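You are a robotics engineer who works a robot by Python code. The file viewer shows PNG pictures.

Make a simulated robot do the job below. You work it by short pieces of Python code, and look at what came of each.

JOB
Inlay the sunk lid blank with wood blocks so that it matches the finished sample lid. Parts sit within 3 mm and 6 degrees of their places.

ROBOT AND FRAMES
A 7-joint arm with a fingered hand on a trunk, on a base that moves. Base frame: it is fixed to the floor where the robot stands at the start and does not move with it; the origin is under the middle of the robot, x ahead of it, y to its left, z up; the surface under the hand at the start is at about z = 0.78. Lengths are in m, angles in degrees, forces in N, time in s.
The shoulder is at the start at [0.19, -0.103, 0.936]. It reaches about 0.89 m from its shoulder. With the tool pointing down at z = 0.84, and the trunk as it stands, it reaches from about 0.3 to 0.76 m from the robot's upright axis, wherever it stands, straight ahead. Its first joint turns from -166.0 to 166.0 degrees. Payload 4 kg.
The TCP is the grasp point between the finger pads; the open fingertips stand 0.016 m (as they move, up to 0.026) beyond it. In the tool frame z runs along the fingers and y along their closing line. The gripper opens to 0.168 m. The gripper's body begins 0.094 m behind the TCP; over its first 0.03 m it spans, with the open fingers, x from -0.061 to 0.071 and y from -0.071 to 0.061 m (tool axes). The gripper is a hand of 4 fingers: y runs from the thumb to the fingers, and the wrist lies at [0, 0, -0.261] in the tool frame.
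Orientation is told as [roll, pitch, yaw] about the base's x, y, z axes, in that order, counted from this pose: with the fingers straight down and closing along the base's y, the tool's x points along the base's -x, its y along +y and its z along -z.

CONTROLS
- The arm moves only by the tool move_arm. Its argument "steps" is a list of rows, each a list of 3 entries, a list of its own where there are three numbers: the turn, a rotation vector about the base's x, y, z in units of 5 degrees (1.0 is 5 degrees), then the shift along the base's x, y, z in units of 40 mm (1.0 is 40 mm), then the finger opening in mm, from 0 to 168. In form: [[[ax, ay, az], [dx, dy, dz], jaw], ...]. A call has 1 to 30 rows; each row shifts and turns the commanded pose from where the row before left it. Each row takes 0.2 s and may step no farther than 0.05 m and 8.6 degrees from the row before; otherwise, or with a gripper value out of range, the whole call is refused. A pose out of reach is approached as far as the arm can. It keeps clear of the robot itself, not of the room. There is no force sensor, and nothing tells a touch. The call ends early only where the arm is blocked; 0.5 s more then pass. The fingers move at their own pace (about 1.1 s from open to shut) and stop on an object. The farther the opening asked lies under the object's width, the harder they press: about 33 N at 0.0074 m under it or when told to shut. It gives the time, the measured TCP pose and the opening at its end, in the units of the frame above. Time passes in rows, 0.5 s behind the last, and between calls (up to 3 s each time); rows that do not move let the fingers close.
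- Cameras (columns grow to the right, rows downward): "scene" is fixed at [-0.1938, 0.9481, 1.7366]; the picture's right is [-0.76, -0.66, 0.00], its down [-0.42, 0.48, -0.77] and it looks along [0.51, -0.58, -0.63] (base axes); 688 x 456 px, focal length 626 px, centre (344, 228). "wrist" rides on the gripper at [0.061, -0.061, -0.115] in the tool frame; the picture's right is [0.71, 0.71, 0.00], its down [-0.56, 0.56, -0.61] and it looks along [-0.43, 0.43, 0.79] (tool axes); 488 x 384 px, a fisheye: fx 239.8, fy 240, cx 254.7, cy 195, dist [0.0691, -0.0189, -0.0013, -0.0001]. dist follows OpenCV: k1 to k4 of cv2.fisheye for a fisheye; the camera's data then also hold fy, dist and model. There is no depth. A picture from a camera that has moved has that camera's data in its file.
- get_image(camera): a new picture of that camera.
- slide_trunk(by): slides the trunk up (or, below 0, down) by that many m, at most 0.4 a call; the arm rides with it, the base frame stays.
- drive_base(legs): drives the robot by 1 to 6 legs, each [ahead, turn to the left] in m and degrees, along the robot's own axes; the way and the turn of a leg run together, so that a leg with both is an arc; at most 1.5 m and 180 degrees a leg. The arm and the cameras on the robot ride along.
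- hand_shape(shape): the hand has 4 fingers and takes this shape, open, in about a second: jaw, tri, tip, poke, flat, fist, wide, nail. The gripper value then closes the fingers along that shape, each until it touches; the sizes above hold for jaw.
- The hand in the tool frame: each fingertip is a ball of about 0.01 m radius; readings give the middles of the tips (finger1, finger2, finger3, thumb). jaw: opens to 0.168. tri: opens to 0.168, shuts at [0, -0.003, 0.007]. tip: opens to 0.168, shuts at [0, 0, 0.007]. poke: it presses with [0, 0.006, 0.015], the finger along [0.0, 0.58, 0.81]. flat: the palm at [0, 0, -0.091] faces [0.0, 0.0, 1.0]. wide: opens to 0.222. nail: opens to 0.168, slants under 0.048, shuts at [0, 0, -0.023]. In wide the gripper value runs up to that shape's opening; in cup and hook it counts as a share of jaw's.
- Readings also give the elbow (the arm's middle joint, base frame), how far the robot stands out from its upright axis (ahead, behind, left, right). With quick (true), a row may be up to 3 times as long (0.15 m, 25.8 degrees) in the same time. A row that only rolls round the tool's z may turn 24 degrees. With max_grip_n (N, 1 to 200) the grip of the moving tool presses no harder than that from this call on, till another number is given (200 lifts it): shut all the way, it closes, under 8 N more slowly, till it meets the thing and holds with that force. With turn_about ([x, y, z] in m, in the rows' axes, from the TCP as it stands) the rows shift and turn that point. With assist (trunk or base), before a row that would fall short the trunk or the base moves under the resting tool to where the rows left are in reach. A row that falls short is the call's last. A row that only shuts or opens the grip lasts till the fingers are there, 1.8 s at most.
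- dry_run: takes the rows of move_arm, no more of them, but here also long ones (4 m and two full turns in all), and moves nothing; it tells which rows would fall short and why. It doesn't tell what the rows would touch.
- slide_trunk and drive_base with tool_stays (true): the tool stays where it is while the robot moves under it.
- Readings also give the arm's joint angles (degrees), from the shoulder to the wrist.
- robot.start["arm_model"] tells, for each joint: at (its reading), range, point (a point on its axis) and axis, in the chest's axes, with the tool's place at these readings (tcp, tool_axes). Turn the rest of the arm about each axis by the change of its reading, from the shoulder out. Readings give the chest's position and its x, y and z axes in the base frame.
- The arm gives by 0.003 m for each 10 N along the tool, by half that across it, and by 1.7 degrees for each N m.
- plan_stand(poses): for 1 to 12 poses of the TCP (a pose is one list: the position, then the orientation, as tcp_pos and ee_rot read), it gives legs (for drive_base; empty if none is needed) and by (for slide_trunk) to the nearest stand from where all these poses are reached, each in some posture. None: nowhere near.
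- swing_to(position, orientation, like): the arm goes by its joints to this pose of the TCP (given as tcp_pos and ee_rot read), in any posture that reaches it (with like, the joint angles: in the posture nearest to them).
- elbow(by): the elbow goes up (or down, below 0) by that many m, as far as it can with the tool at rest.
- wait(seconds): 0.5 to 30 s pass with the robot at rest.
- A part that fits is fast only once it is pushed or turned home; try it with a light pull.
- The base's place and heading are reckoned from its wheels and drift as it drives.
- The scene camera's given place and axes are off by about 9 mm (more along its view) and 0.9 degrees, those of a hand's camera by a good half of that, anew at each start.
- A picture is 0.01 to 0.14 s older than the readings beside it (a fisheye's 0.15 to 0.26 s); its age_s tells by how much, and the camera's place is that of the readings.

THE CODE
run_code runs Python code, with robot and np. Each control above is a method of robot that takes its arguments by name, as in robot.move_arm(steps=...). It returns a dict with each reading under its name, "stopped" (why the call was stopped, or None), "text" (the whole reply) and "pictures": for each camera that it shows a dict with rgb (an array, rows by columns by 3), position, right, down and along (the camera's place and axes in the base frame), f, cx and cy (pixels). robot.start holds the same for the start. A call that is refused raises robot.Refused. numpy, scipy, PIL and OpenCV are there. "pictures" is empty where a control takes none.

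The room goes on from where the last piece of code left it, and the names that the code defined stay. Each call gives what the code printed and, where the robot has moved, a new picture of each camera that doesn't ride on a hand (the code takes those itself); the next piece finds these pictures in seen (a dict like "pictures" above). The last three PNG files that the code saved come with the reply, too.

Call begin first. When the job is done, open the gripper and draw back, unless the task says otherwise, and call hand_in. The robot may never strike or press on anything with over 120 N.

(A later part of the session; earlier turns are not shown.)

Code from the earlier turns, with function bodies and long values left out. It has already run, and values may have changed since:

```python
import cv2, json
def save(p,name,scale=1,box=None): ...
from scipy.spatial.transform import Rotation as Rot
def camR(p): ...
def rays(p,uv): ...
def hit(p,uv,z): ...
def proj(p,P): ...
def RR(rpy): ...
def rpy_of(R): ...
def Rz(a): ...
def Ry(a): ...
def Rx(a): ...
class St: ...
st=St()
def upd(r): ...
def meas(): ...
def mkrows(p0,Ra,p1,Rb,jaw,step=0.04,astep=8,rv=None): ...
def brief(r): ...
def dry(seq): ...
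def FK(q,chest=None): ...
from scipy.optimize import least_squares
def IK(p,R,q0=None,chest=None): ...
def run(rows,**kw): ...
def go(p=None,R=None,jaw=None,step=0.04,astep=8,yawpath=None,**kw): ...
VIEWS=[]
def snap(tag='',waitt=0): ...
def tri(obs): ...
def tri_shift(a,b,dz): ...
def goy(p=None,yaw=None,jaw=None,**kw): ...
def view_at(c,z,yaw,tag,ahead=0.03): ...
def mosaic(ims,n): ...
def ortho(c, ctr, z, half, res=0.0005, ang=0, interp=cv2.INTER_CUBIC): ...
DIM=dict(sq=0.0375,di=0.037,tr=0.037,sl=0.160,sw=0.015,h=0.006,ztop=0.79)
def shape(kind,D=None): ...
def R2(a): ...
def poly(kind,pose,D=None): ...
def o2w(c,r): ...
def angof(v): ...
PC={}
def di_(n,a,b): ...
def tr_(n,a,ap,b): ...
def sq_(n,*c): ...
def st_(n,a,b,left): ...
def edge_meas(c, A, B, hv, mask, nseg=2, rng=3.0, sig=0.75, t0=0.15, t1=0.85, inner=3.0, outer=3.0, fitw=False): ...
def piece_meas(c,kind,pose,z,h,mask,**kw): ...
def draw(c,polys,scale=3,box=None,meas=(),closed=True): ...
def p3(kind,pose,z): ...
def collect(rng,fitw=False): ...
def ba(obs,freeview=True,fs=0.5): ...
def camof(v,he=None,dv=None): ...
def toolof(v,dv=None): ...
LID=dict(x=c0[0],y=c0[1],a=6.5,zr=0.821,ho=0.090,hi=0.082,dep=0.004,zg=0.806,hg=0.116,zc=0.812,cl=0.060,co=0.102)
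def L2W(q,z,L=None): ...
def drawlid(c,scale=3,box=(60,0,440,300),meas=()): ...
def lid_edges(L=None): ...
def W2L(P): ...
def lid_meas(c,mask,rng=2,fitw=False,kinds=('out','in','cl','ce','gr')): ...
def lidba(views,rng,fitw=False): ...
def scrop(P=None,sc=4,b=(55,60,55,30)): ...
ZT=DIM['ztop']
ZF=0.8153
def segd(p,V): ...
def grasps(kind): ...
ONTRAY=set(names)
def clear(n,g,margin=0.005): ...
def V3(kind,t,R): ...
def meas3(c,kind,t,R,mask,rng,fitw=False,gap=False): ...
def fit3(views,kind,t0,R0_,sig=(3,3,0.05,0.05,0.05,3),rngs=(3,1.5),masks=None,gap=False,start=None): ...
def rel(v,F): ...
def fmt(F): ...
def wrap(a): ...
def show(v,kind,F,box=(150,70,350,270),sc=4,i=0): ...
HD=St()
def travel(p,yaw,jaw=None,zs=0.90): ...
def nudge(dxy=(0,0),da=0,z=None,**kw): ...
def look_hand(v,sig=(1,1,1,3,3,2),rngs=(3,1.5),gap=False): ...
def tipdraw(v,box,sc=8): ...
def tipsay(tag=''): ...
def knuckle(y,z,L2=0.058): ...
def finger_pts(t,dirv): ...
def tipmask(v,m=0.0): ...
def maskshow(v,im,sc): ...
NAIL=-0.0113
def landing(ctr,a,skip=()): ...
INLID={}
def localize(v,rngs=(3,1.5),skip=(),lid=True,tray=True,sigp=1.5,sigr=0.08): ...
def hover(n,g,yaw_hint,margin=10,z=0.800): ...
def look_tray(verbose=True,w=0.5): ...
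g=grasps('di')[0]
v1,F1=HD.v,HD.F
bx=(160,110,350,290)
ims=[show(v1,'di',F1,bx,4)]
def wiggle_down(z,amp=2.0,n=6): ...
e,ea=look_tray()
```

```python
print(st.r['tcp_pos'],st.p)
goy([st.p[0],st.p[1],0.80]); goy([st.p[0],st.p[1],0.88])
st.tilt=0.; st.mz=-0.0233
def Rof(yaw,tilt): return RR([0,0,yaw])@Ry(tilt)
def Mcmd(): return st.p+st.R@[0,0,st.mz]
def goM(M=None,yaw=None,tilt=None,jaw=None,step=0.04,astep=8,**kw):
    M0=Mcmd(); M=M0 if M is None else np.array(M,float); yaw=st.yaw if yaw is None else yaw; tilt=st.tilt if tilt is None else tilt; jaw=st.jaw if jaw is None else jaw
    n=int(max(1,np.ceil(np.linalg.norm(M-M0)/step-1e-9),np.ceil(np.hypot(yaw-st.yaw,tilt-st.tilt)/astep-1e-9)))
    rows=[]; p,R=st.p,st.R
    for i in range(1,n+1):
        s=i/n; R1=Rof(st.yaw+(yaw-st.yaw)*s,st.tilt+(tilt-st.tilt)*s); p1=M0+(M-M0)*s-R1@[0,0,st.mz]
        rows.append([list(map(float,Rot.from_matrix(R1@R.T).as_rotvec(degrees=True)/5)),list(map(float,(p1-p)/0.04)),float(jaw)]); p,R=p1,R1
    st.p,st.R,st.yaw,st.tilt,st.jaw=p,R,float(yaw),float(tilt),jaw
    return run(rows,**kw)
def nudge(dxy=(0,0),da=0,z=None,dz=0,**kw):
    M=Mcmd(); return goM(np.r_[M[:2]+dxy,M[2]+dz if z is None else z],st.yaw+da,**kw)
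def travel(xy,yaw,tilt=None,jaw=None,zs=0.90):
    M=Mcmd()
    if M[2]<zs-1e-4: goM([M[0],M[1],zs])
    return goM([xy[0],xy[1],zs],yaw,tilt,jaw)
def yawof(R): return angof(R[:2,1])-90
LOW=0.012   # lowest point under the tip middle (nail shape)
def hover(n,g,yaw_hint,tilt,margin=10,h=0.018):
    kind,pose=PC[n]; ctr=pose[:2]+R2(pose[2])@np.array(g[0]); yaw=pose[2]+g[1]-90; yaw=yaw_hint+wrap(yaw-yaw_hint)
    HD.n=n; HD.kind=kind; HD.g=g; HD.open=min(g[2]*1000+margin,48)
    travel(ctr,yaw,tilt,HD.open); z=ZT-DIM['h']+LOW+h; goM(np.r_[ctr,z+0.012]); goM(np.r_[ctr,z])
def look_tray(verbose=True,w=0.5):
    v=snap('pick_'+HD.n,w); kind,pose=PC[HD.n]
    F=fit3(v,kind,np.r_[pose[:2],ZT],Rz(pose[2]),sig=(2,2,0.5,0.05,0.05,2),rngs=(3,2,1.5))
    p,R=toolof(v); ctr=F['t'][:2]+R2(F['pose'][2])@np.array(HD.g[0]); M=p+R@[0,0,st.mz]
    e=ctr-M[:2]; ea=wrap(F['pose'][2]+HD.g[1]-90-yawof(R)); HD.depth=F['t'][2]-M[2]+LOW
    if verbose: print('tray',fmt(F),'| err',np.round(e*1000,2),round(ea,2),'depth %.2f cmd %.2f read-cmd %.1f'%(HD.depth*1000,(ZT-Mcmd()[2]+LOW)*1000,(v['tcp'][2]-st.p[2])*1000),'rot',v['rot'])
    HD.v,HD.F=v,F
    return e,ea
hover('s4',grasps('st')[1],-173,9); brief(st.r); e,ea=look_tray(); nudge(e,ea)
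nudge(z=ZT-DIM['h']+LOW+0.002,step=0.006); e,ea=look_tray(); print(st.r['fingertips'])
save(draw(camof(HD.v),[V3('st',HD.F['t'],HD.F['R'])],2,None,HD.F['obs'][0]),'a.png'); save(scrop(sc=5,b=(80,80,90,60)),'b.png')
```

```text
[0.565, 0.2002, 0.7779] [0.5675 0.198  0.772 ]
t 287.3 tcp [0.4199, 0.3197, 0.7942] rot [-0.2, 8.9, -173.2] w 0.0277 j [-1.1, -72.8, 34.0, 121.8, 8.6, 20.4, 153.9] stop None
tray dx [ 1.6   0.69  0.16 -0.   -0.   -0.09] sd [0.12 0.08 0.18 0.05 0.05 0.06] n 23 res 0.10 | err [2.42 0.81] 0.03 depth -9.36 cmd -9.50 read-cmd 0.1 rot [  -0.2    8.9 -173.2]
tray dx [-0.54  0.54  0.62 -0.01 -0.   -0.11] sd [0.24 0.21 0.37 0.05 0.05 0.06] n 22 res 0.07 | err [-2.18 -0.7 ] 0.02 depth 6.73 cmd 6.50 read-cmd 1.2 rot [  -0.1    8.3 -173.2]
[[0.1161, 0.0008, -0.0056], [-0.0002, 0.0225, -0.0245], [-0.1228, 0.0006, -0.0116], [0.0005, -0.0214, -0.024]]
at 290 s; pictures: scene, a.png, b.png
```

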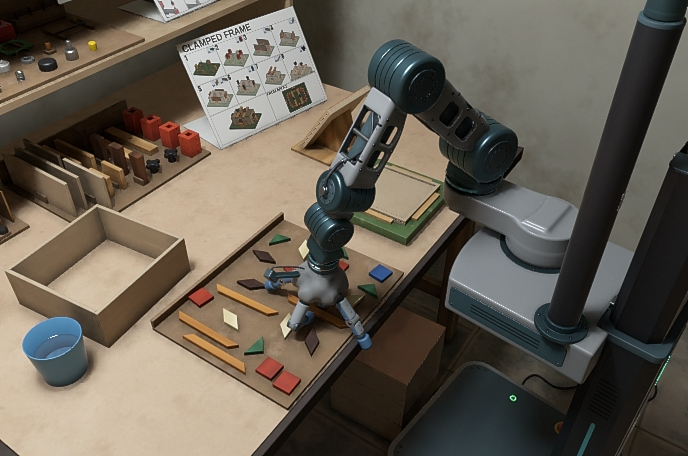

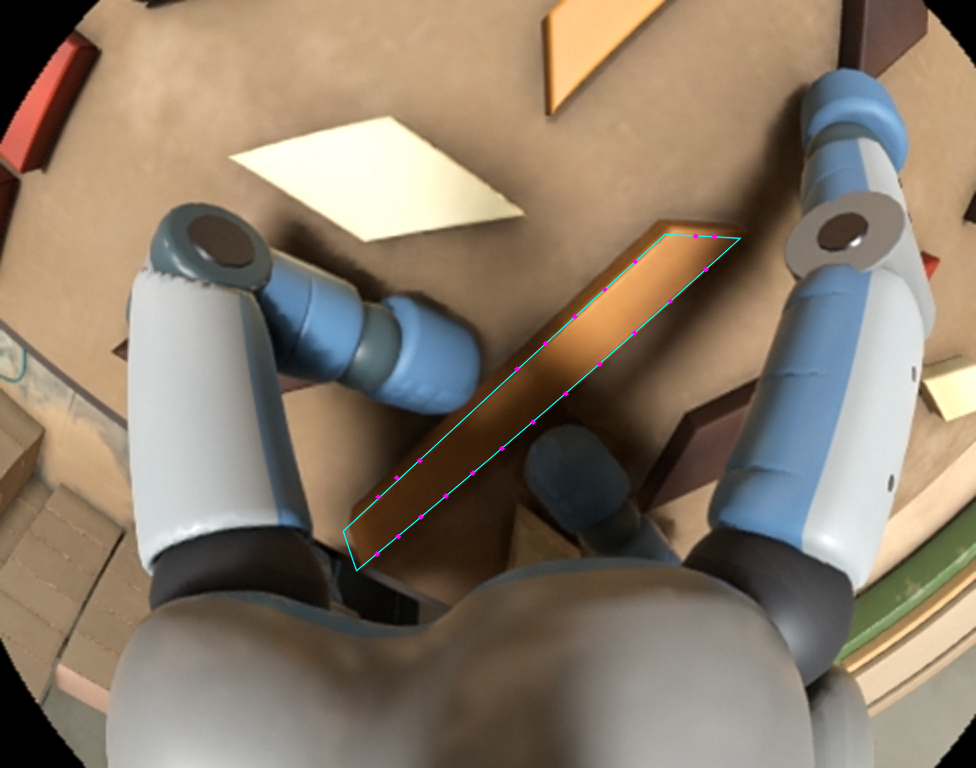

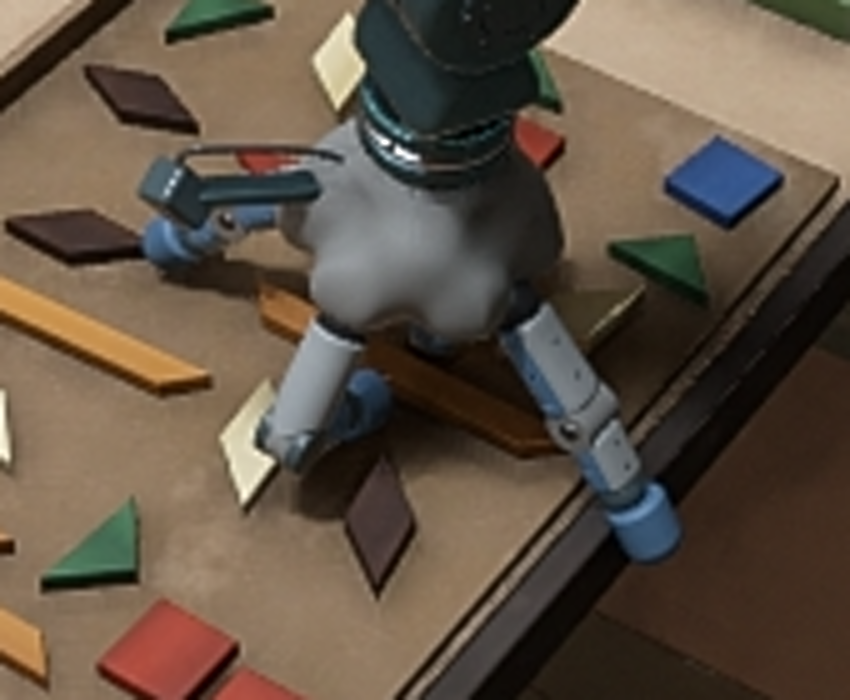

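```python
goM(tilt=6.5,jaw=28); e,ea=look_tray(); print(st.r['fingertips'],st.r['gripper_width'])
nudge(e,ea)
for d in (0.0075,0.0085,0.0095):
    nudge(z=ZT-d+LOW); e,ea=look_tray(); print(st.r['fingertips'],st.r['gripper_width'])
save(draw(camof(HD.v),[V3('st',HD.F['t'],HD.F['R'])],2,None,HD.F['obs'][0]),'a.png')
```

```text
tray dx [ 0.71  0.66  0.59 -0.01  0.   -0.02] sd [0.18 0.2  0.36 0.05 0.05 0.06] n 23 res 0.13 | err [-1.27 -0.07] 0.04 depth 6.89 cmd 6.50 read-cmd 0.7 rot [   0.1    6.6 -173.1]
[[0.1237, 0.0008, -0.0126], [-0.0001, 0.0237, -0.0232], [-0.1239, 0.0, -0.0124], [0.0005, -0.0233, -0.023]] 0.0277
tray dx [ 1.19  0.82  0.63 -0.01  0.   -0.02] sd [0.17 0.21 0.36 0.05 0.05 0.06] n 23 res 0.12 | err [ 0.7  -0.14] 0.03 depth 8.32 cmd 7.50 read-cmd -0.6 rot [   0.1    6.6 -173.1]
[[0.1237, 0.0008, -0.0126], [-0.0001, 0.0237, -0.0232], [-0.1241, -0.0009, -0.0131], [0.0005, -0.0233, -0.023]] 0.0277
tray dx [ 1.57  0.83  0.65 -0.01  0.   -0.04] sd [0.19 0.21 0.37 0.05 0.05 0.06] n 23 res 0.14 | err [ 0.84 -0.24] 0.02 depth 9.22 cmd 8.50 read-cmd -0.2 rot [   0.1    6.6 -173.1]
[[0.1237, 0.0008, -0.0126], [-0.0001, 0.0237, -0.0232], [-0.124, -0.0001, -0.0134], [0.0005, -0.0233, -0.023]] 0.0277
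tray dx [ 1.21  1.07  0.46 -0.    0.    0.  ] sd [0.18 0.21 0.36 0.05 0.05 0.06] n 23 res 0.11 | err [0.39 0.06] 0.06 depth 9.84 cmd 9.50 read-cmd 0.4 rot [   0.1    6.6 -173.1]
[[0.1237, 0.0008, -0.0126], [0.0, 0.0227, -0.024], [-0.1236, -0.0001, -0.0134], [0.0, -0.0231, -0.0248]] 0.0279
at 295 s; pictures: scene, a.png
```

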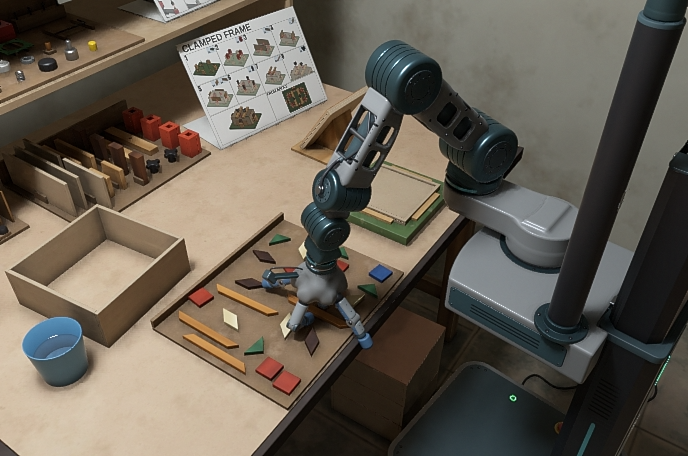

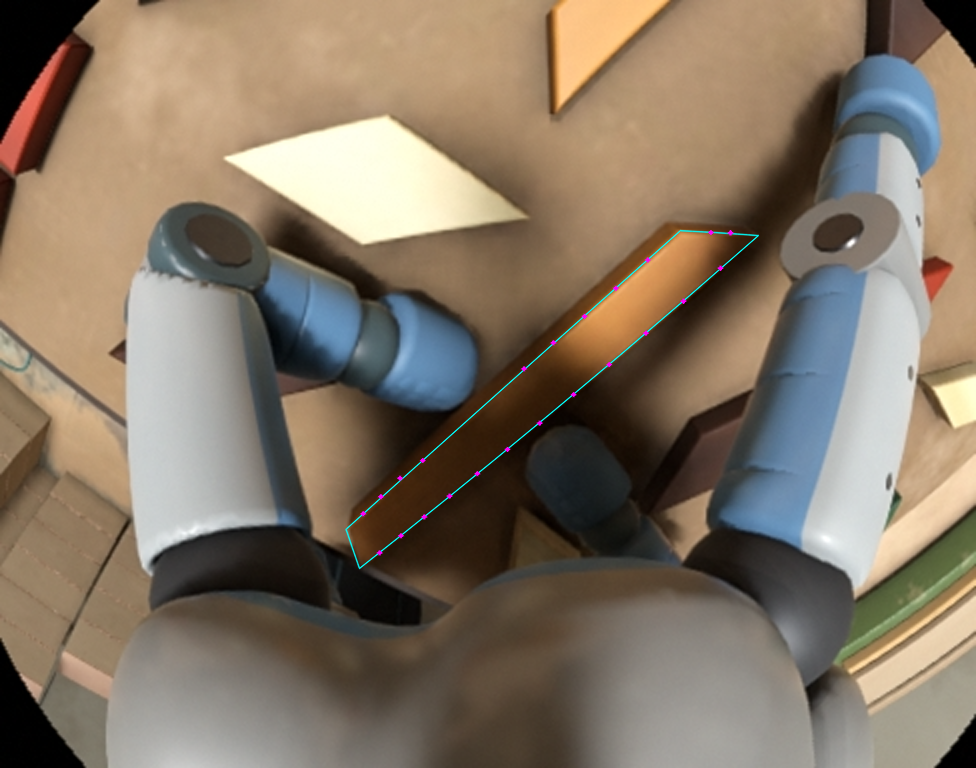

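```python
r=go(jaw=0,max_grip_n=3); tipsay('closed'); e,ea=look_tray(); tipsay('closed'); v1,F1=HD.v,HD.F; HD.t,HD.R=rel(v1,F1); print(HD.t*1000)
bx=(160,90,400,300)
def gam(im,g=0.65): return np.clip(255*(im/255.)**g,0,255).astype(np.uint8)
ims=[show(v1,'st',F1,bx,3)]
for dz in (0.008,0.012):
    nudge(dz=dz,step=0.008); v=snap('lift',0.5); tipsay(dz); F=look_hand(v); print(fmt(F),v['rot']); ims.append(show(v,'st',F,bx,3))
save(gam(mosaic(ims,3)),'a.png',0.85)
```

```text
closed w 12.7 f2 [ -0.9  15.8 -23.9] th [  0.3 -14.6 -23.9] side [123.7   0.8 -12.6] z 0.776 0.775
tray dx [ 0.86  1.13  0.48 -0.   -0.    0.03] sd [0.19 0.22 0.38 0.05 0.05 0.07] n 19 res 0.10 | err [0.48 0.41] 0.09 depth 9.92 cmd 9.50 read-cmd 0.2 rot [   0.1    6.5 -173.1]
closed w 13.0 f2 [ -0.9  15.8 -23.9] th [ -0.8 -15.6 -23.7] side [120.6  -0.9  -9.3] z 0.7752 0.775
[  0.2888  -0.3495 -21.1784]
0.008 w 12.2 f2 [  0.4  14.8 -23.7] th [ -1.  -15.2 -23.5] side [111.8   0.2  -3.2] z 0.7828 0.783
dx [-0.41 -0.09 -0.11  0.55 -0.94  0.53] sd [0.41 0.46 0.83 1.27 1.17 0.8 ] n 16 res 0.07 [   0.1    6.6 -173.1]
0.012 w 12.2 f2 [  0.4  14.8 -23.7] th [ -1.  -15.2 -23.5] side [111.8   0.2  -3.2] z 0.7952 0.795
dx [-1.01 -0.38 -0.23  0.75 -0.71  0.48] sd [0.39 0.45 0.83 1.04 0.88 0.54] n 18 res 0.21 [   0.1    6.7 -173.1]
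at 299 s; pictures: scene, a.png
```

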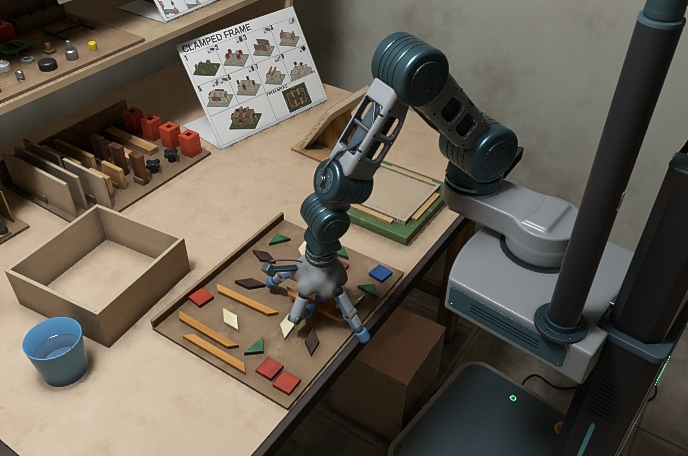

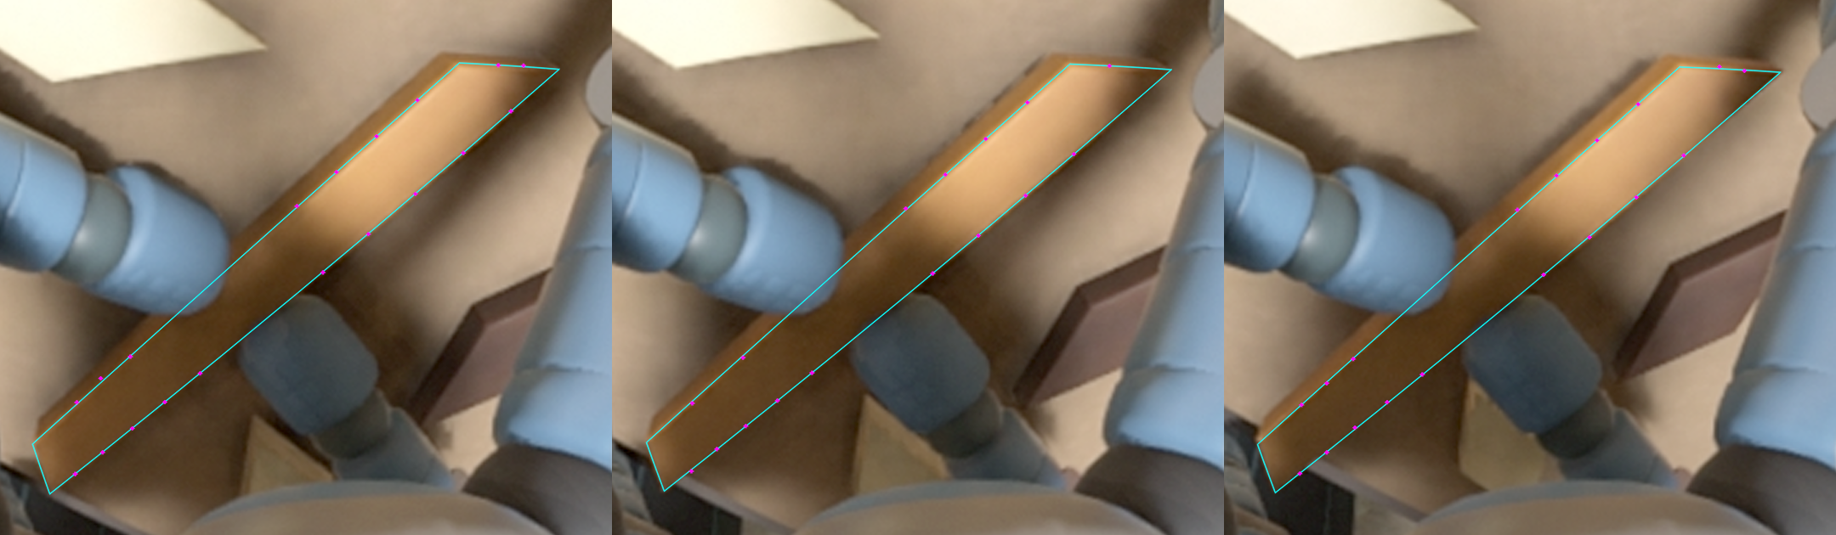

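```python
for w in (3,5):
    v=snap('hold',w); tipsay(w); F=look_hand(v); print(fmt(F))
go(jaw=0,max_grip_n=1.5)
for w in (1,4):
    v=snap('hold',w); tipsay(w); F=look_hand(v); print(fmt(F))
save(gam(show(v,'st',F,bx,4)),'a.png')
```

```text
3 w 11.8 f2 [  0.   16.  -23.7] th [ -1.  -15.2 -23.5] side [111.8   0.2  -3.2] z 0.7952 0.795
dx [-0.97 -0.39 -0.17  0.19 -0.76  0.37] sd [0.38 0.45 0.83 1.05 0.89 0.54] n 18 res 0.20
5 w 11.8 f2 [ -0.3  15.1 -23.3] th [ -0.8 -15.4 -24.7] side [111.8   0.2  -3.2] z 0.7952 0.795
dx [-0.71 -0.83 -0.16  3.49 -0.1   0.69] sd [0.36 0.45 0.83 0.97 0.89 0.59] n 18 res 0.16
1 w 12.8 f2 [  0.3  15.9 -23.1] th [  0.1 -16.3 -23.3] side [120.1  -0.1  -8.7] z 0.7952 0.795
dx [-0.96 -0.32 -0.46  2.71 -0.96  0.99] sd [0.41 0.45 0.83 1.01 0.88 0.57] n 19 res 0.21
4 w 12.8 f2 [  0.3  15.9 -23.1] th [  0.1 -16.3 -23.3] side [120.4   0.3 -10.3] z 0.7952 0.795
dx [-0.88 -0.3  -0.44  2.63 -0.98  0.99] sd [0.41 0.45 0.83 1.01 0.88 0.57] n 19 res 0.19
at 312 s; pictures: scene, a.png
```

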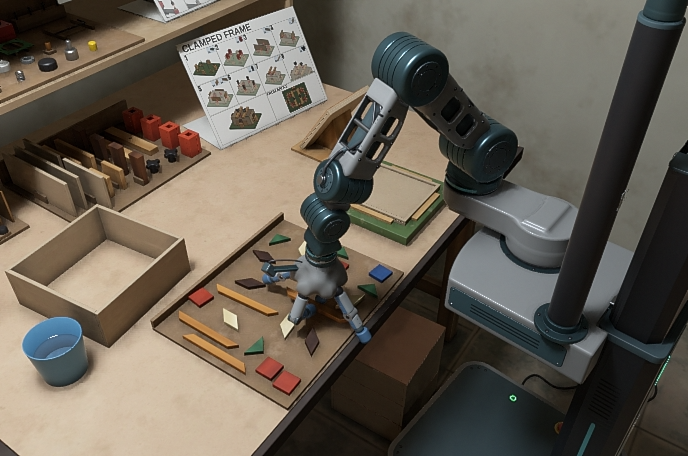

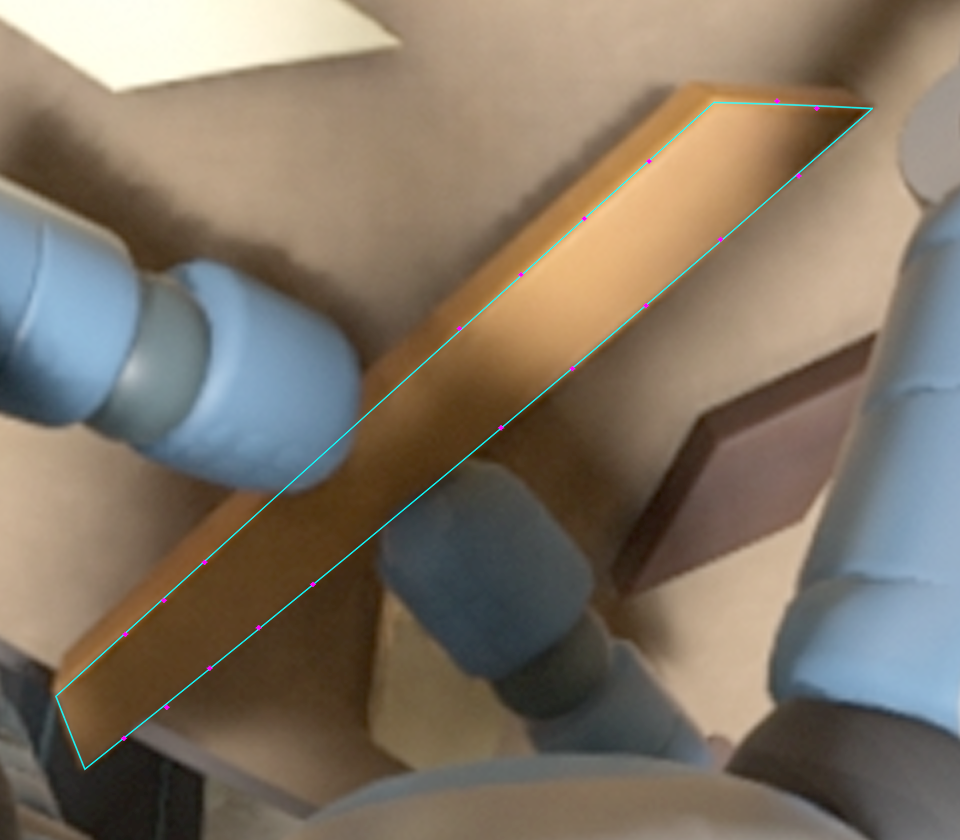

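```python
DIM['h']=0.009; ZL=ZF+DIM['h']; LID['dep']=0.0057
def upd_hand(v,F): HD.t,HD.R=rel(v,F)
def tiltof(R,kindaxis=None): return np.degrees(np.arcsin(R[2,0])),np.degrees(np.arcsin(R[2,1]))
F=look_hand(v,sig=(1,1,0.5,1,2,2)); upd_hand(v,F)
def lidpose(F): return np.r_[W2L(F['t'])[0]*1000,wrap(F['pose'][2]-LID['a'])]
def look_lid(verbose=True,w=0.5,sig=(0.7,0.7,0.4,1,1,1),rngs=(3,1.5),gap=False):
    v=snap('place_'+HD.n,w); localize(v,tray=False); F=look_hand(v,sig=sig,rngs=rngs,gap=gap); upd_hand(v,F); HD.v,HD.F=v,F
    p,R=toolof(v); M=p+R@[0,0,st.mz]
    if verbose: print('lid: loc n%d sd%s dv%s'%(len(v['lob']),np.round(v['sd'][:3],2),np.round(v['dv'][:3]*1000,1)),'|',fmt(F),'\n   pose',np.round(lidpose(F),2),'bottom over floor %.2f'%((F['t'][2]-ZL)*1000),'tilts',np.round(tiltof(F['R']),1),'nail over floor %.2f'%((M[2]-LOW-ZF)*1000),'w',st.r['gripper_width'],'side',st.r['fingertips'][0][0],st.r['fingertips'][2][0])
    return F
def showlid(sc=2,box=None): return gam(draw(camof(HD.v),[V3(HD.kind,HD.F['t'],HD.F['R'])]+[[e[1],e[2]] for e in lid_edges() if e[0]=='in'],sc,box,HD.F['obs'][0]+HD.v['lob']),0.8)
ONTRAY.discard('s4')
q=L2W([0,-0.035],0)[0]
nudge(z=0.88,step=0.015); travel(q,LID['a']-180,0,zs=0.88); nudge(z=ZF+LOW+0.02,step=0.015)
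F=look_lid(sig=(1,1,0.5,1,3,2)); save(showlid(),'a.png')
```

```text
lid: loc n33 sd[0.07 0.11 0.11] dv[-0.7  0.5  0.6] | dx [ 0.25  0.32  0.1  -0.6  -0.   -0.18] sd [0.29 0.26 0.45 0.65 0.88 0.52] n 19 res 0.14 
   pose [ -1.36 -34.28  -0.09] bottom over floor 21.43 tilts [-6.2  1.6] nail over floor 20.81 w 0.0127 side 0.1204 -0.1203
at 318 s; pictures: scene, a.png
```

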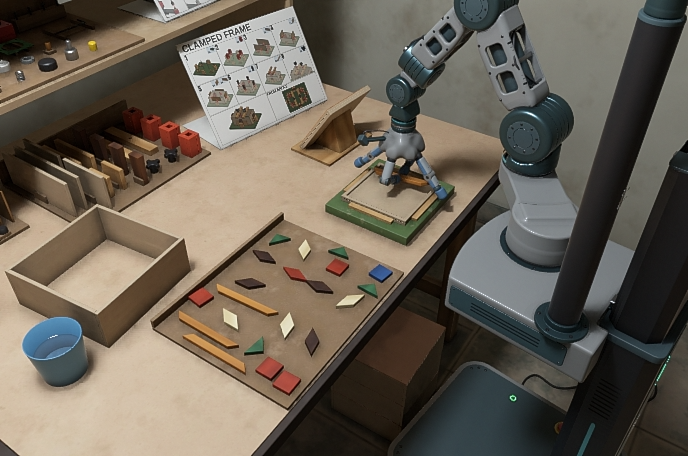

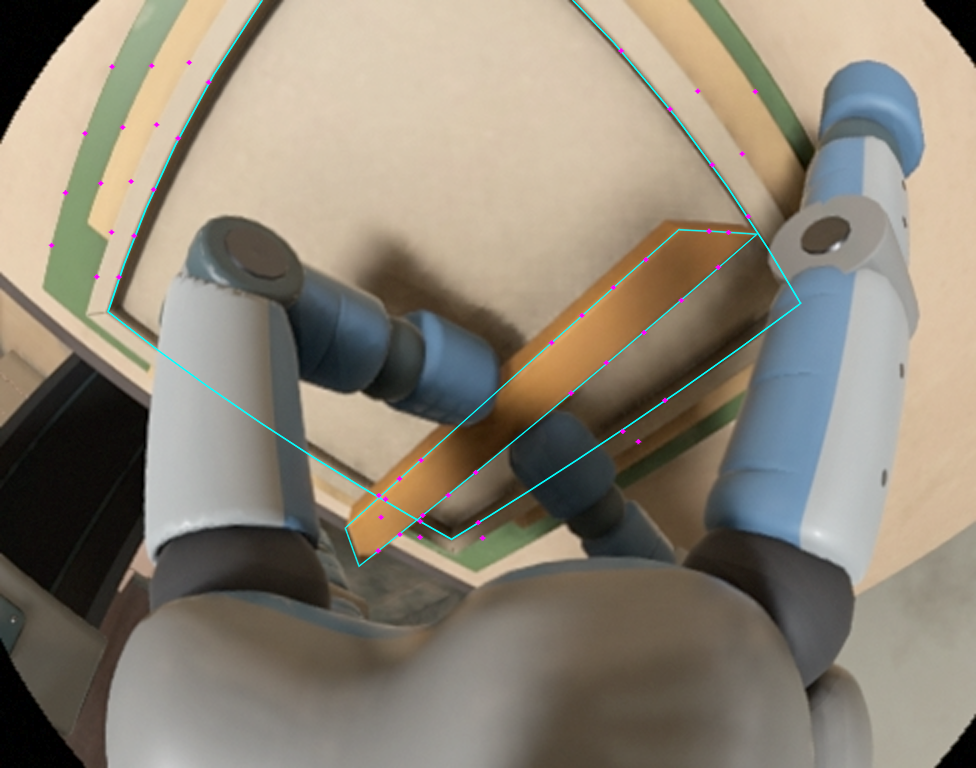

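```python
def hullmask(c,kind,t,R,grow=3,h=None):
    V=V3(kind,t,R); P=np.vstack([np.linspace(V[i],V[(i+1)%len(V)],8) for i in range(len(V))]); M=np.zeros((384,488),np.uint8)
    for s in (0,0.33,0.66,1): cv2.fillPoly(M,[np.round(proj(c,P-R[:,2]*DIM['h']*s)).astype(np.int32)],1)
    return cv2.dilate(M,np.ones((2*grow+1,2*grow+1)))>0 if grow else M>0
HD.held=True
def localize(v,rngs=(3,1.5),sigp=1.2,sigr=0.08,tray=False):
    mask=tipmask(v).copy(); v['dv']=np.zeros(6); p0,R=toolof(v)
    if HD.held: mask|=hullmask(camof(v),HD.kind,p0+R@HD.t,R@HD.R,2)
    for m,(k,po) in INLID.items():
        if k=='st': mask|=hullmask(camof(v),k,np.r_[po[:2],ZL],Rz(po[2]),0)
    for rg in rngs:
        c=camof(v); ob=lid_meas(c,mask,rg)
        if len(ob)<3: v['lob']=ob; v['sd']=np.full(6,9.); return p0
        P=np.array([o['P'] for o in ob]);U=np.array([o['u'] for o in ob]);M=np.array([o['m'] for o in ob]);sd=np.hypot([o['sd'] for o in ob],0.2)
        def f(x):
            r=np.sum((proj(camof(v,None,x/1000),P)-U)*M,1)/sd; r=np.sign(r)*np.sqrt(np.log1p((r/2)**2))*2
            return np.r_[r,x[:3]/sigp,x[3:]/(1000*np.radians(sigr))]
        s=least_squares(f,v['dv']*1000,method='lm'); v['dv']=s.x/1000
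    v['lob']=ob; v['sd']=np.sqrt(np.diag(np.linalg.inv(s.jac.T@s.jac)))
    return toolof(v)[0]
def correct(F,tgt,**kw):
    lp=lidpose(F); e=R2(LID['a'])@(np.array(tgt[:2])-lp[:2])/1000; ea=wrap(tgt[2]-lp[2])
    p,R=toolof(HD.v); M=p+R@[0,0,st.mz]; r_=F['t'][:2]-M[:2]; e=e-(R2(ea)@r_-r_)
    return nudge(e,ea,**kw)
correct(F,(0,-35,0))
for h in (12,8,6,4,2,0.5):
    nudge(z=ZF+LOW+h/1000,step=0.004); F=look_lid(sig=(0.7,0.7,0.4,1,2,1),rngs=(4,2.5,1.5))
    if h>=8: correct(F,(0,-35,0))
save(showlid(),'a.png')
```

```text
lid: loc n27 sd[0.07 0.11 0.12] dv[-0.1  0.4  0.7] | dx [ 0.01  0.18  0.12 -0.92 -0.28  0.16] sd [0.23 0.2  0.36 0.6  0.7  0.4 ] n 19 res 0.10 
   pose [  0.67 -34.68  -0.05] bottom over floor 13.75 tilts [-6.   0.7] nail over floor 13.02 w 0.0127 side 0.1204 -0.1203
lid: loc n28 sd[0.06 0.1  0.11] dv[-0.1  0.5  1.2] | dx [ 0.05  0.12  0.1  -0.77  0.12 -0.13] sd [0.22 0.2  0.36 0.61 0.68 0.38] n 19 res 0.11 
   pose [  0.26 -34.58  -0.27] bottom over floor 10.25 tilts [-6.2 -0.1] nail over floor 9.41 w 0.0127 side 0.1204 -0.1203
lid: loc n28 sd[0.06 0.1  0.11] dv[-0.5  0.5  0.9] | dx [ 0.3   0.11  0.04 -0.32 -1.   -0.36] sd [0.21 0.2  0.36 0.6  0.66 0.38] n 19 res 0.08 
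   pose [ -0.12 -35.07  -0.1 ] bottom over floor 8.01 tilts [-5.2 -0.5] nail over floor 7.12 w 0.0127 side 0.1204 -0.1203
lid: loc n25 sd[0.07 0.11 0.14] dv[-0.5  0.8  0.4] | dx [ 0.07  0.   -0.02  0.18 -1.31 -0.14] sd [0.2  0.2  0.36 0.58 0.65 0.38] n 20 res 0.08 
   pose [ -0.03 -35.02  -0.23] bottom over floor 5.73 tilts [-3.9 -0.5] nail over floor 4.86 w 0.0127 side 0.1204 -0.1203
lid: loc n25 sd[0.06 0.12 0.14] dv[-0.4  0.8  0.5] | dx [-0.07  0.   -0.05  0.35 -1.67  0.05] sd [0.18 0.2  0.36 0.57 0.62 0.37] n 20 res 0.11 
   pose [ -0.1  -35.01  -0.18] bottom over floor 3.60 tilts [-2.2 -0.3] nail over floor 2.78 w 0.0127 side 0.1204 -0.1203
lid: loc n22 sd[0.07 0.11 0.13] dv[-0.4  1.2  0.6] | dx [-0.18 -0.05 -0.07  0.49 -1.18  0.07] sd [0.17 0.21 0.36 0.56 0.62 0.37] n 20 res 0.12 
   pose [ -0.38 -34.98  -0.08] bottom over floor 2.03 tilts [-1.1 -0. ] nail over floor 1.29 w 0.0127 side 0.1204 -0.1203
at 326 s; pictures: scene, a.png
```

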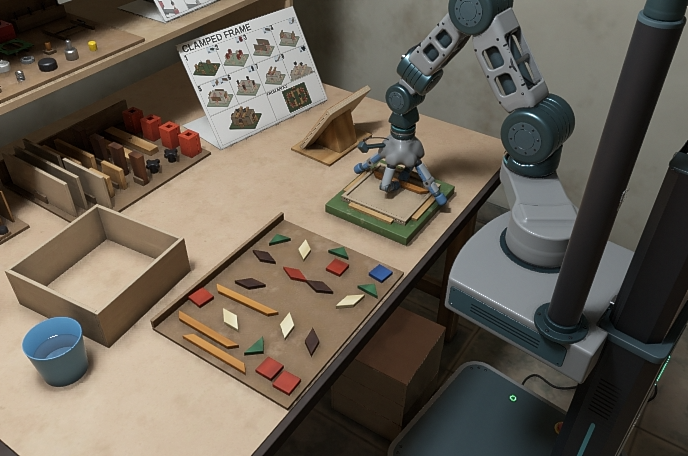

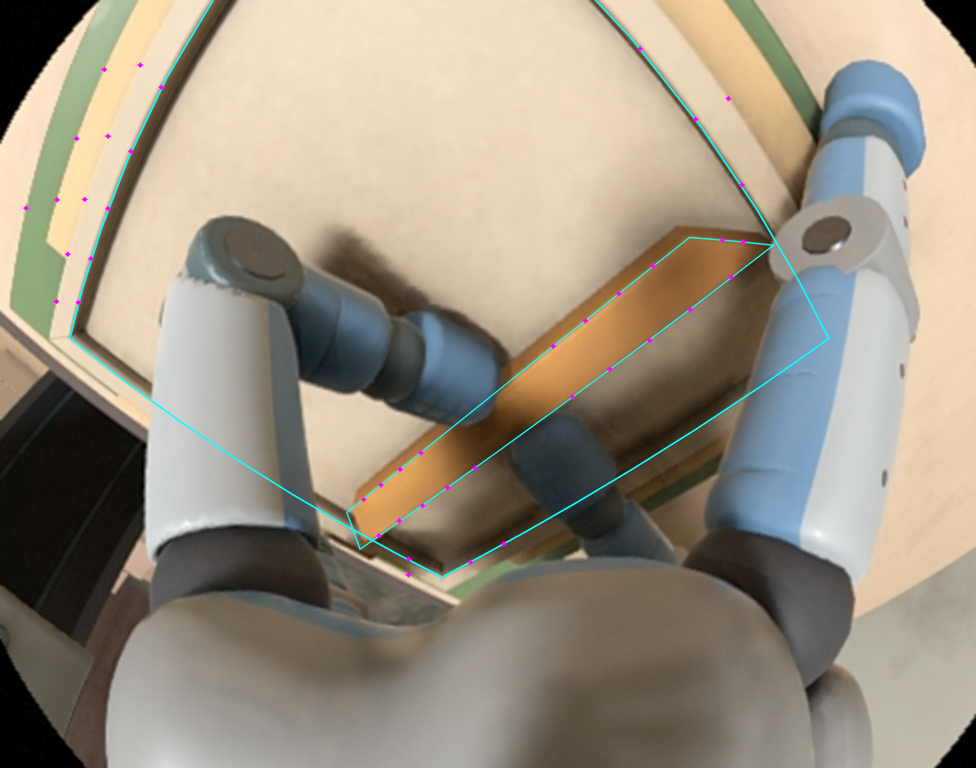

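```python
nudge(dz=-0.0012); F=look_lid(sig=(0.7,0.7,0.4,1,2,1))
nudge(dz=0.008,step=0.004); F=look_lid()
tgt=(0,-72.7,0)
correct(F,tgt,step=0.01)
def nailh():
    p,R=toolof(HD.v); return ((p+R@[0,0,st.mz])[2]-LOW-ZF)*1000
for i in range(3):
    F=look_lid(); correct(F,tgt,dz=(6.2-nailh())/1000)
F=look_lid(); save(showlid(),'a.png')
```

```text
lid: loc n22 sd[0.06 0.11 0.12] dv[-0.6  0.4  1.1] | dx [-0.05 -0.08  0.04 -0.12 -0.92  0.2 ] sd [0.16 0.21 0.36 0.57 0.63 0.37] n 18 res 0.10 
   pose [ -0.45 -35.02   0.12] bottom over floor 1.32 tilts [-0.2 -0.2] nail over floor 0.54 w 0.0127 side 0.1204 -0.121
lid: loc n29 sd[0.06 0.1  0.11] dv[-0.4  0.4  0.4] | dx [-0.17  0.14  0.01 -0.63  2.56  0.44] sd [0.18 0.2  0.36 0.6  0.57 0.33] n 19 res 0.11 
   pose [ -0.41 -35.04   0.53] bottom over floor 8.96 tilts [-2.7 -0.5] nail over floor 8.17 w 0.0127 side 0.1204 -0.1196
lid: loc n19 sd[0.08 0.14 0.16] dv[-0.5  1.3  1.5] | dx [ 0.35  0.08  0.07 -0.43  0.39 -0.19] sd [0.18 0.2  0.36 0.61 0.57 0.33] n 19 res 0.12 
   pose [ -0.02 -71.67  -0.24] bottom over floor 9.78 tilts [-3.3 -0.9] nail over floor 8.92 w 0.0127 side 0.1204 -0.1196
lid: loc n16 sd[0.09 0.17 0.2 ] dv[-0.8  0.8  0.9] | dx [ 0.19  0.17  0.05 -0.14 -1.3   0.42] sd [0.17 0.2  0.36 0.65 0.59 0.33] n 20 res 0.21 
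   pose [  0.21 -72.96   0.2 ] bottom over floor 6.86 tilts [-2.  -1.2] nail over floor 5.95 w 0.0127 side 0.1204 -0.1196
lid: loc n16 sd[0.09 0.17 0.2 ] dv[-0.6  0.6  0.7] | dx [-0.17 -0.04 -0.01  0.16 -0.45  0.23] sd [0.17 0.2  0.36 0.62 0.56 0.32] n 19 res 0.13 
   pose [  0.05 -72.97   0.44] bottom over floor 6.85 tilts [-1.5 -1.1] nail over floor 5.95 w 0.0127 side 0.1204 -0.1196
lid: loc n16 sd[0.09 0.17 0.2 ] dv[-0.6  0.6  0.8] | dx [-0.02 -0.01 -0.02  0.21 -0.31  0.51] sd [0.16 0.2  0.36 0.62 0.56 0.33] n 18 res 0.09 
   pose [  0.04 -72.77   0.47] bottom over floor 7.03 tilts [-1.1 -1.1] nail over floor 6.14 w 0.0127 side 0.1204 -0.1196
at 333 s; pictures: scene, a.png
```

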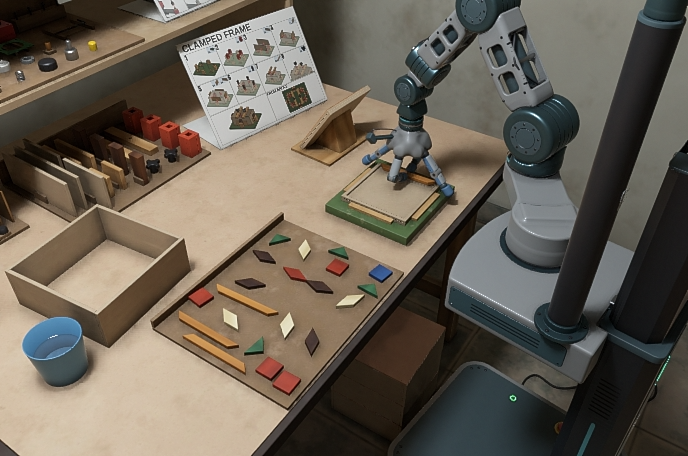

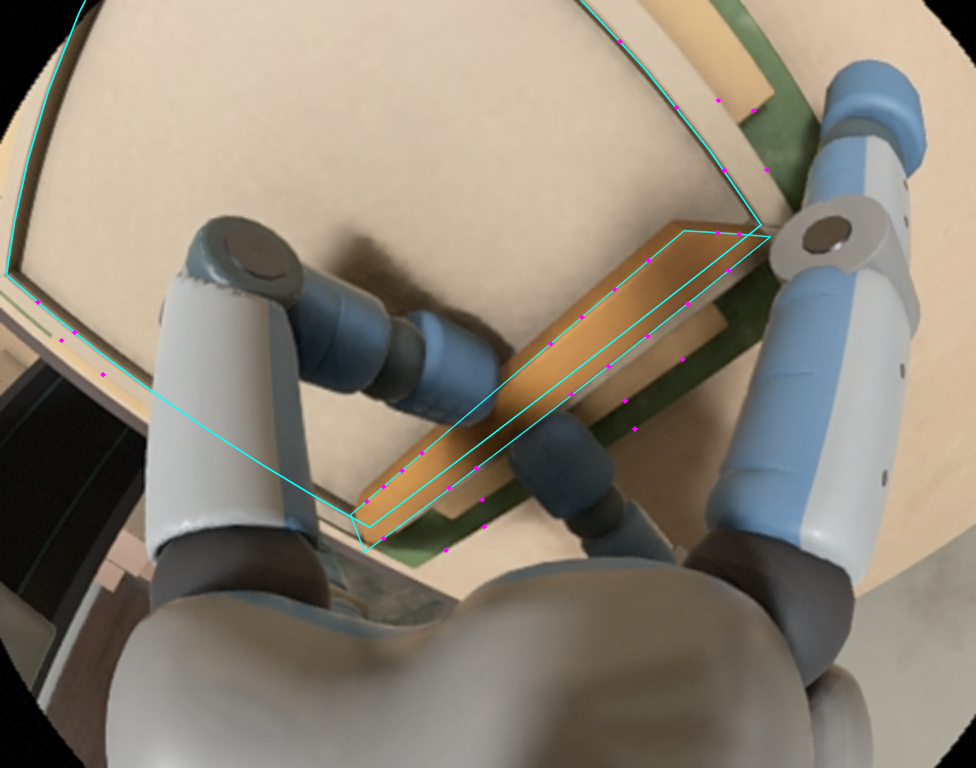

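```python
def fit3(views,kind,t0,R0_,sig=(3,3,0.05,0.05,0.05,3),rngs=(3,1.5),masks=None,gap=False,start=None,fr=np.eye(3)):
    if isinstance(views,dict): views=[views]
    cs=[camof(v) for v in views]; masks=[tipmask(v) for v in views] if masks is None else masks
    x=np.zeros(6) if start is None else np.array(start,float); sig=np.array(sig,float)
    T=lambda x:(t0+fr@x[:3]/1000,fr@Rz(x[5])@Ry(x[4])@Rx(x[3])@fr.T@R0_)
    for rg in rngs:
        obs=[meas3(c,kind,*T(x),m,rg,gap=gap) for c,m in zip(cs,masks)]
        dat=[(c,np.array([o['q'] for o in ob]),np.array([o['u'] for o in ob]),np.array([o['m'] for o in ob]),np.hypot([o['sd'] for o in ob],0.2)) for c,ob in zip(cs,obs) if len(ob)]
        if not dat: return dict(t=t0,R=R0_,x=x,n=0,obs=obs,sd=sig,res=9,pose=np.r_[t0[:2],angof(R0_[:,0])])
        def f(x,raw=False):
            t,R=T(x); rs=[]
            for c,Q,U,M,sd in dat:
                r=np.sum((proj(c,Q@R.T+t)-U)*M,1)
                if not raw: r=r/sd; r=np.sign(r)*np.sqrt(np.log1p((r/2)**2))*2
                rs.append(r)
            return np.concatenate(rs) if raw else np.concatenate(rs+[x/sig])
        s=least_squares(f,x,method='lm'); x=s.x
    t,R=T(x); r=f(x,True)
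    return dict(t=t,R=R,x=x,n=len(r),obs=obs,sd=np.sqrt(np.diag(np.linalg.inv(s.jac.T@s.jac))),res=float(np.median(abs(r))),pose=np.r_[t[:2],angof(R[:,0])])
def set_grasp(v,F): HD.t0,HD.R0=rel(v,F); HD.t,HD.R=HD.t0,HD.R0; HD.x=np.zeros(6); HD.held=True
def look_hand(v,sig=(0.7,0.5,0.4,0.8,6,0.15),rngs=(3,1.5),gap=False):
    p,R=toolof(v); F=fit3(v,HD.kind,p+R@HD.t0,R@HD.R0,sig=sig,rngs=rngs,gap=gap,fr=Rz(yawof(R)),start=HD.x); HD.x=F['x']; return F
def look_lid(verbose=True,w=0.5,**kw):
    v=snap('place_'+HD.n,w); localize(v); F=look_hand(v,**kw); upd_hand(v,F); HD.v,HD.F=v,F
    p,R=toolof(v); M=p+R@[0,0,st.mz]
    if verbose: print('lid: loc n%d sd%s dv%s'%(len(v['lob']),np.round(v['sd'][:3],2),np.round(v['dv'][:3]*1000,1)),'|',fmt(F),'\n   pose',np.round(lidpose(F),2),'bottom %.2f'%((F['t'][2]-ZL)*1000),'tilts',np.round(tiltof(F['R']),1),'nail %.2f'%((M[2]-LOW-ZF)*1000),'w',st.r['gripper_width'],'rot',v['rot'])
    return F
tt,RRr=HD.t,HD.R; set_grasp(v1,F1); HD.t,HD.R=tt,RRr; HD.x=np.array([0,0,0,0,4.,0])
pv=[x for x in VIEWS if x['tag']=='place_s4']
for x in pv[7:]:
    F=look_hand(x,rngs=(5,3,1.5)); print(fmt(F),np.round(lidpose(F),2),np.round(tiltof(F['R']),1),x['rot'])
```

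```text
dx [ 0.25 -0.39 -0.05  0.41  6.66 -0.  ] sd [0.13 0.2  0.34 0.52 0.27 0.14] n 18 res 0.07 [ -0.48 -35.02   0.28] [0.1 0. ] [  -0.2   -0.1 -173.1]
dx [ 0.12 -0.51 -0.12  0.42  3.13 -0.04] sd [0.14 0.19 0.34 0.54 0.28 0.14] n 19 res 0.10 [ -0.16 -35.09   0.23] [-3.3  0.1] [  -0.2    0.  -173.1]
dx [-0.02 -0.57 -0.01  0.77  3.13 -0.01] sd [0.14 0.19 0.34 0.55 0.28 0.14] n 19 res 0.09 [  0.02 -71.69  -0.35] [-3.5 -0.3] [  -0.4   -0.1 -173.7]
dx [-0.33 -0.7  -0.04  0.43  4.05  0.09] sd [0.15 0.19 0.34 0.56 0.3  0.14] n 19 res 0.16 [  0.34 -73.01  -0.17] [-2.5  0. ] [  -0.4    0.  -173.7]
dx [-0.32 -0.7  -0.04  0.45  4.06  0.09] sd [0.15 0.19 0.34 0.57 0.3  0.14] n 18 res 0.18 [  0.34 -72.99  -0.17] [-2.5  0. ] [  -0.4    0.  -173.7]
dx [-0.61 -0.73 -0.    0.48  3.49  0.12] sd [0.15 0.19 0.35 0.59 0.32 0.14] n 19 res 0.28 [  0.64 -72.77  -0.64] [-3.  -0.2] [  -0.2    0.  -174.1]
at 333 s; pictures: none, as the robot has not moved
```

```python
nudge(R2(LID['a'])@[-0.0003,0.0004],0.75); F=look_lid(rngs=(4,2,1.5))
tgt=(0,-72.5,0)
if abs(lidpose(F)[2])>0.2 or abs(lidpose(F)[1]+72.5)>0.3: correct(F,tgt); F=look_lid()
a=showlid()
go(jaw=22); HD.held=False; tipsay('open')
v=snap('rel',0.5); localize(v)
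P=np.r_[L2W(np.array(tgt[:2])/1000,0)[0,:2],ZL]
F=fit3(v,'st',P,Rz(LID['a']),sig=(2,2,0.2,0.1,0.1,2),rngs=(4,2,1.5)); print(fmt(F),lidpose(F)); HD.v,HD.F=v,F
save(np.hstack([a,showlid()]),'a.png')
```

```text
lid: loc n17 sd[0.09 0.17 0.19] dv[-0.9  1.4  1.1] | dx [ 0.14 -0.62 -0.13  0.34  3.73  0.02] sd [0.14 0.19 0.34 0.55 0.3  0.14] n 17 res 0.07 
   pose [ -0.93 -71.74  -0.  ] bottom 6.89 tilts [-2.9 -0. ] nail 6.15 w 0.0127 rot [  -0.2   -0.1 -173.4]
lid: loc n17 sd[0.09 0.17 0.19] dv[-0.6  1.8  0.5] | dx [ 0.13 -0.65 -0.13  0.35  4.23  0.03] sd [0.14 0.2  0.34 0.55 0.29 0.14] n 17 res 0.12 
   pose [  0.86 -72.28   0.  ] bottom 6.89 tilts [-2.4 -0. ] nail 6.14 w 0.0127 rot [  -0.2   -0.1 -173.4]
open w 22.1 f2 [  0.2  20.1 -24.5] th [  0.2 -21.1 -23.4] side [120.4   0.3 -10.3] z 0.8108 0.8091
dx [ 0.36  0.39  0.44 -0.06  0.04 -0.13] sd [0.13 0.09 0.16 0.1  0.09 0.08] n 24 res 0.23 [  0.4022 -72.1526  -0.1326]
at 337 s; pictures: scene, a.png
```

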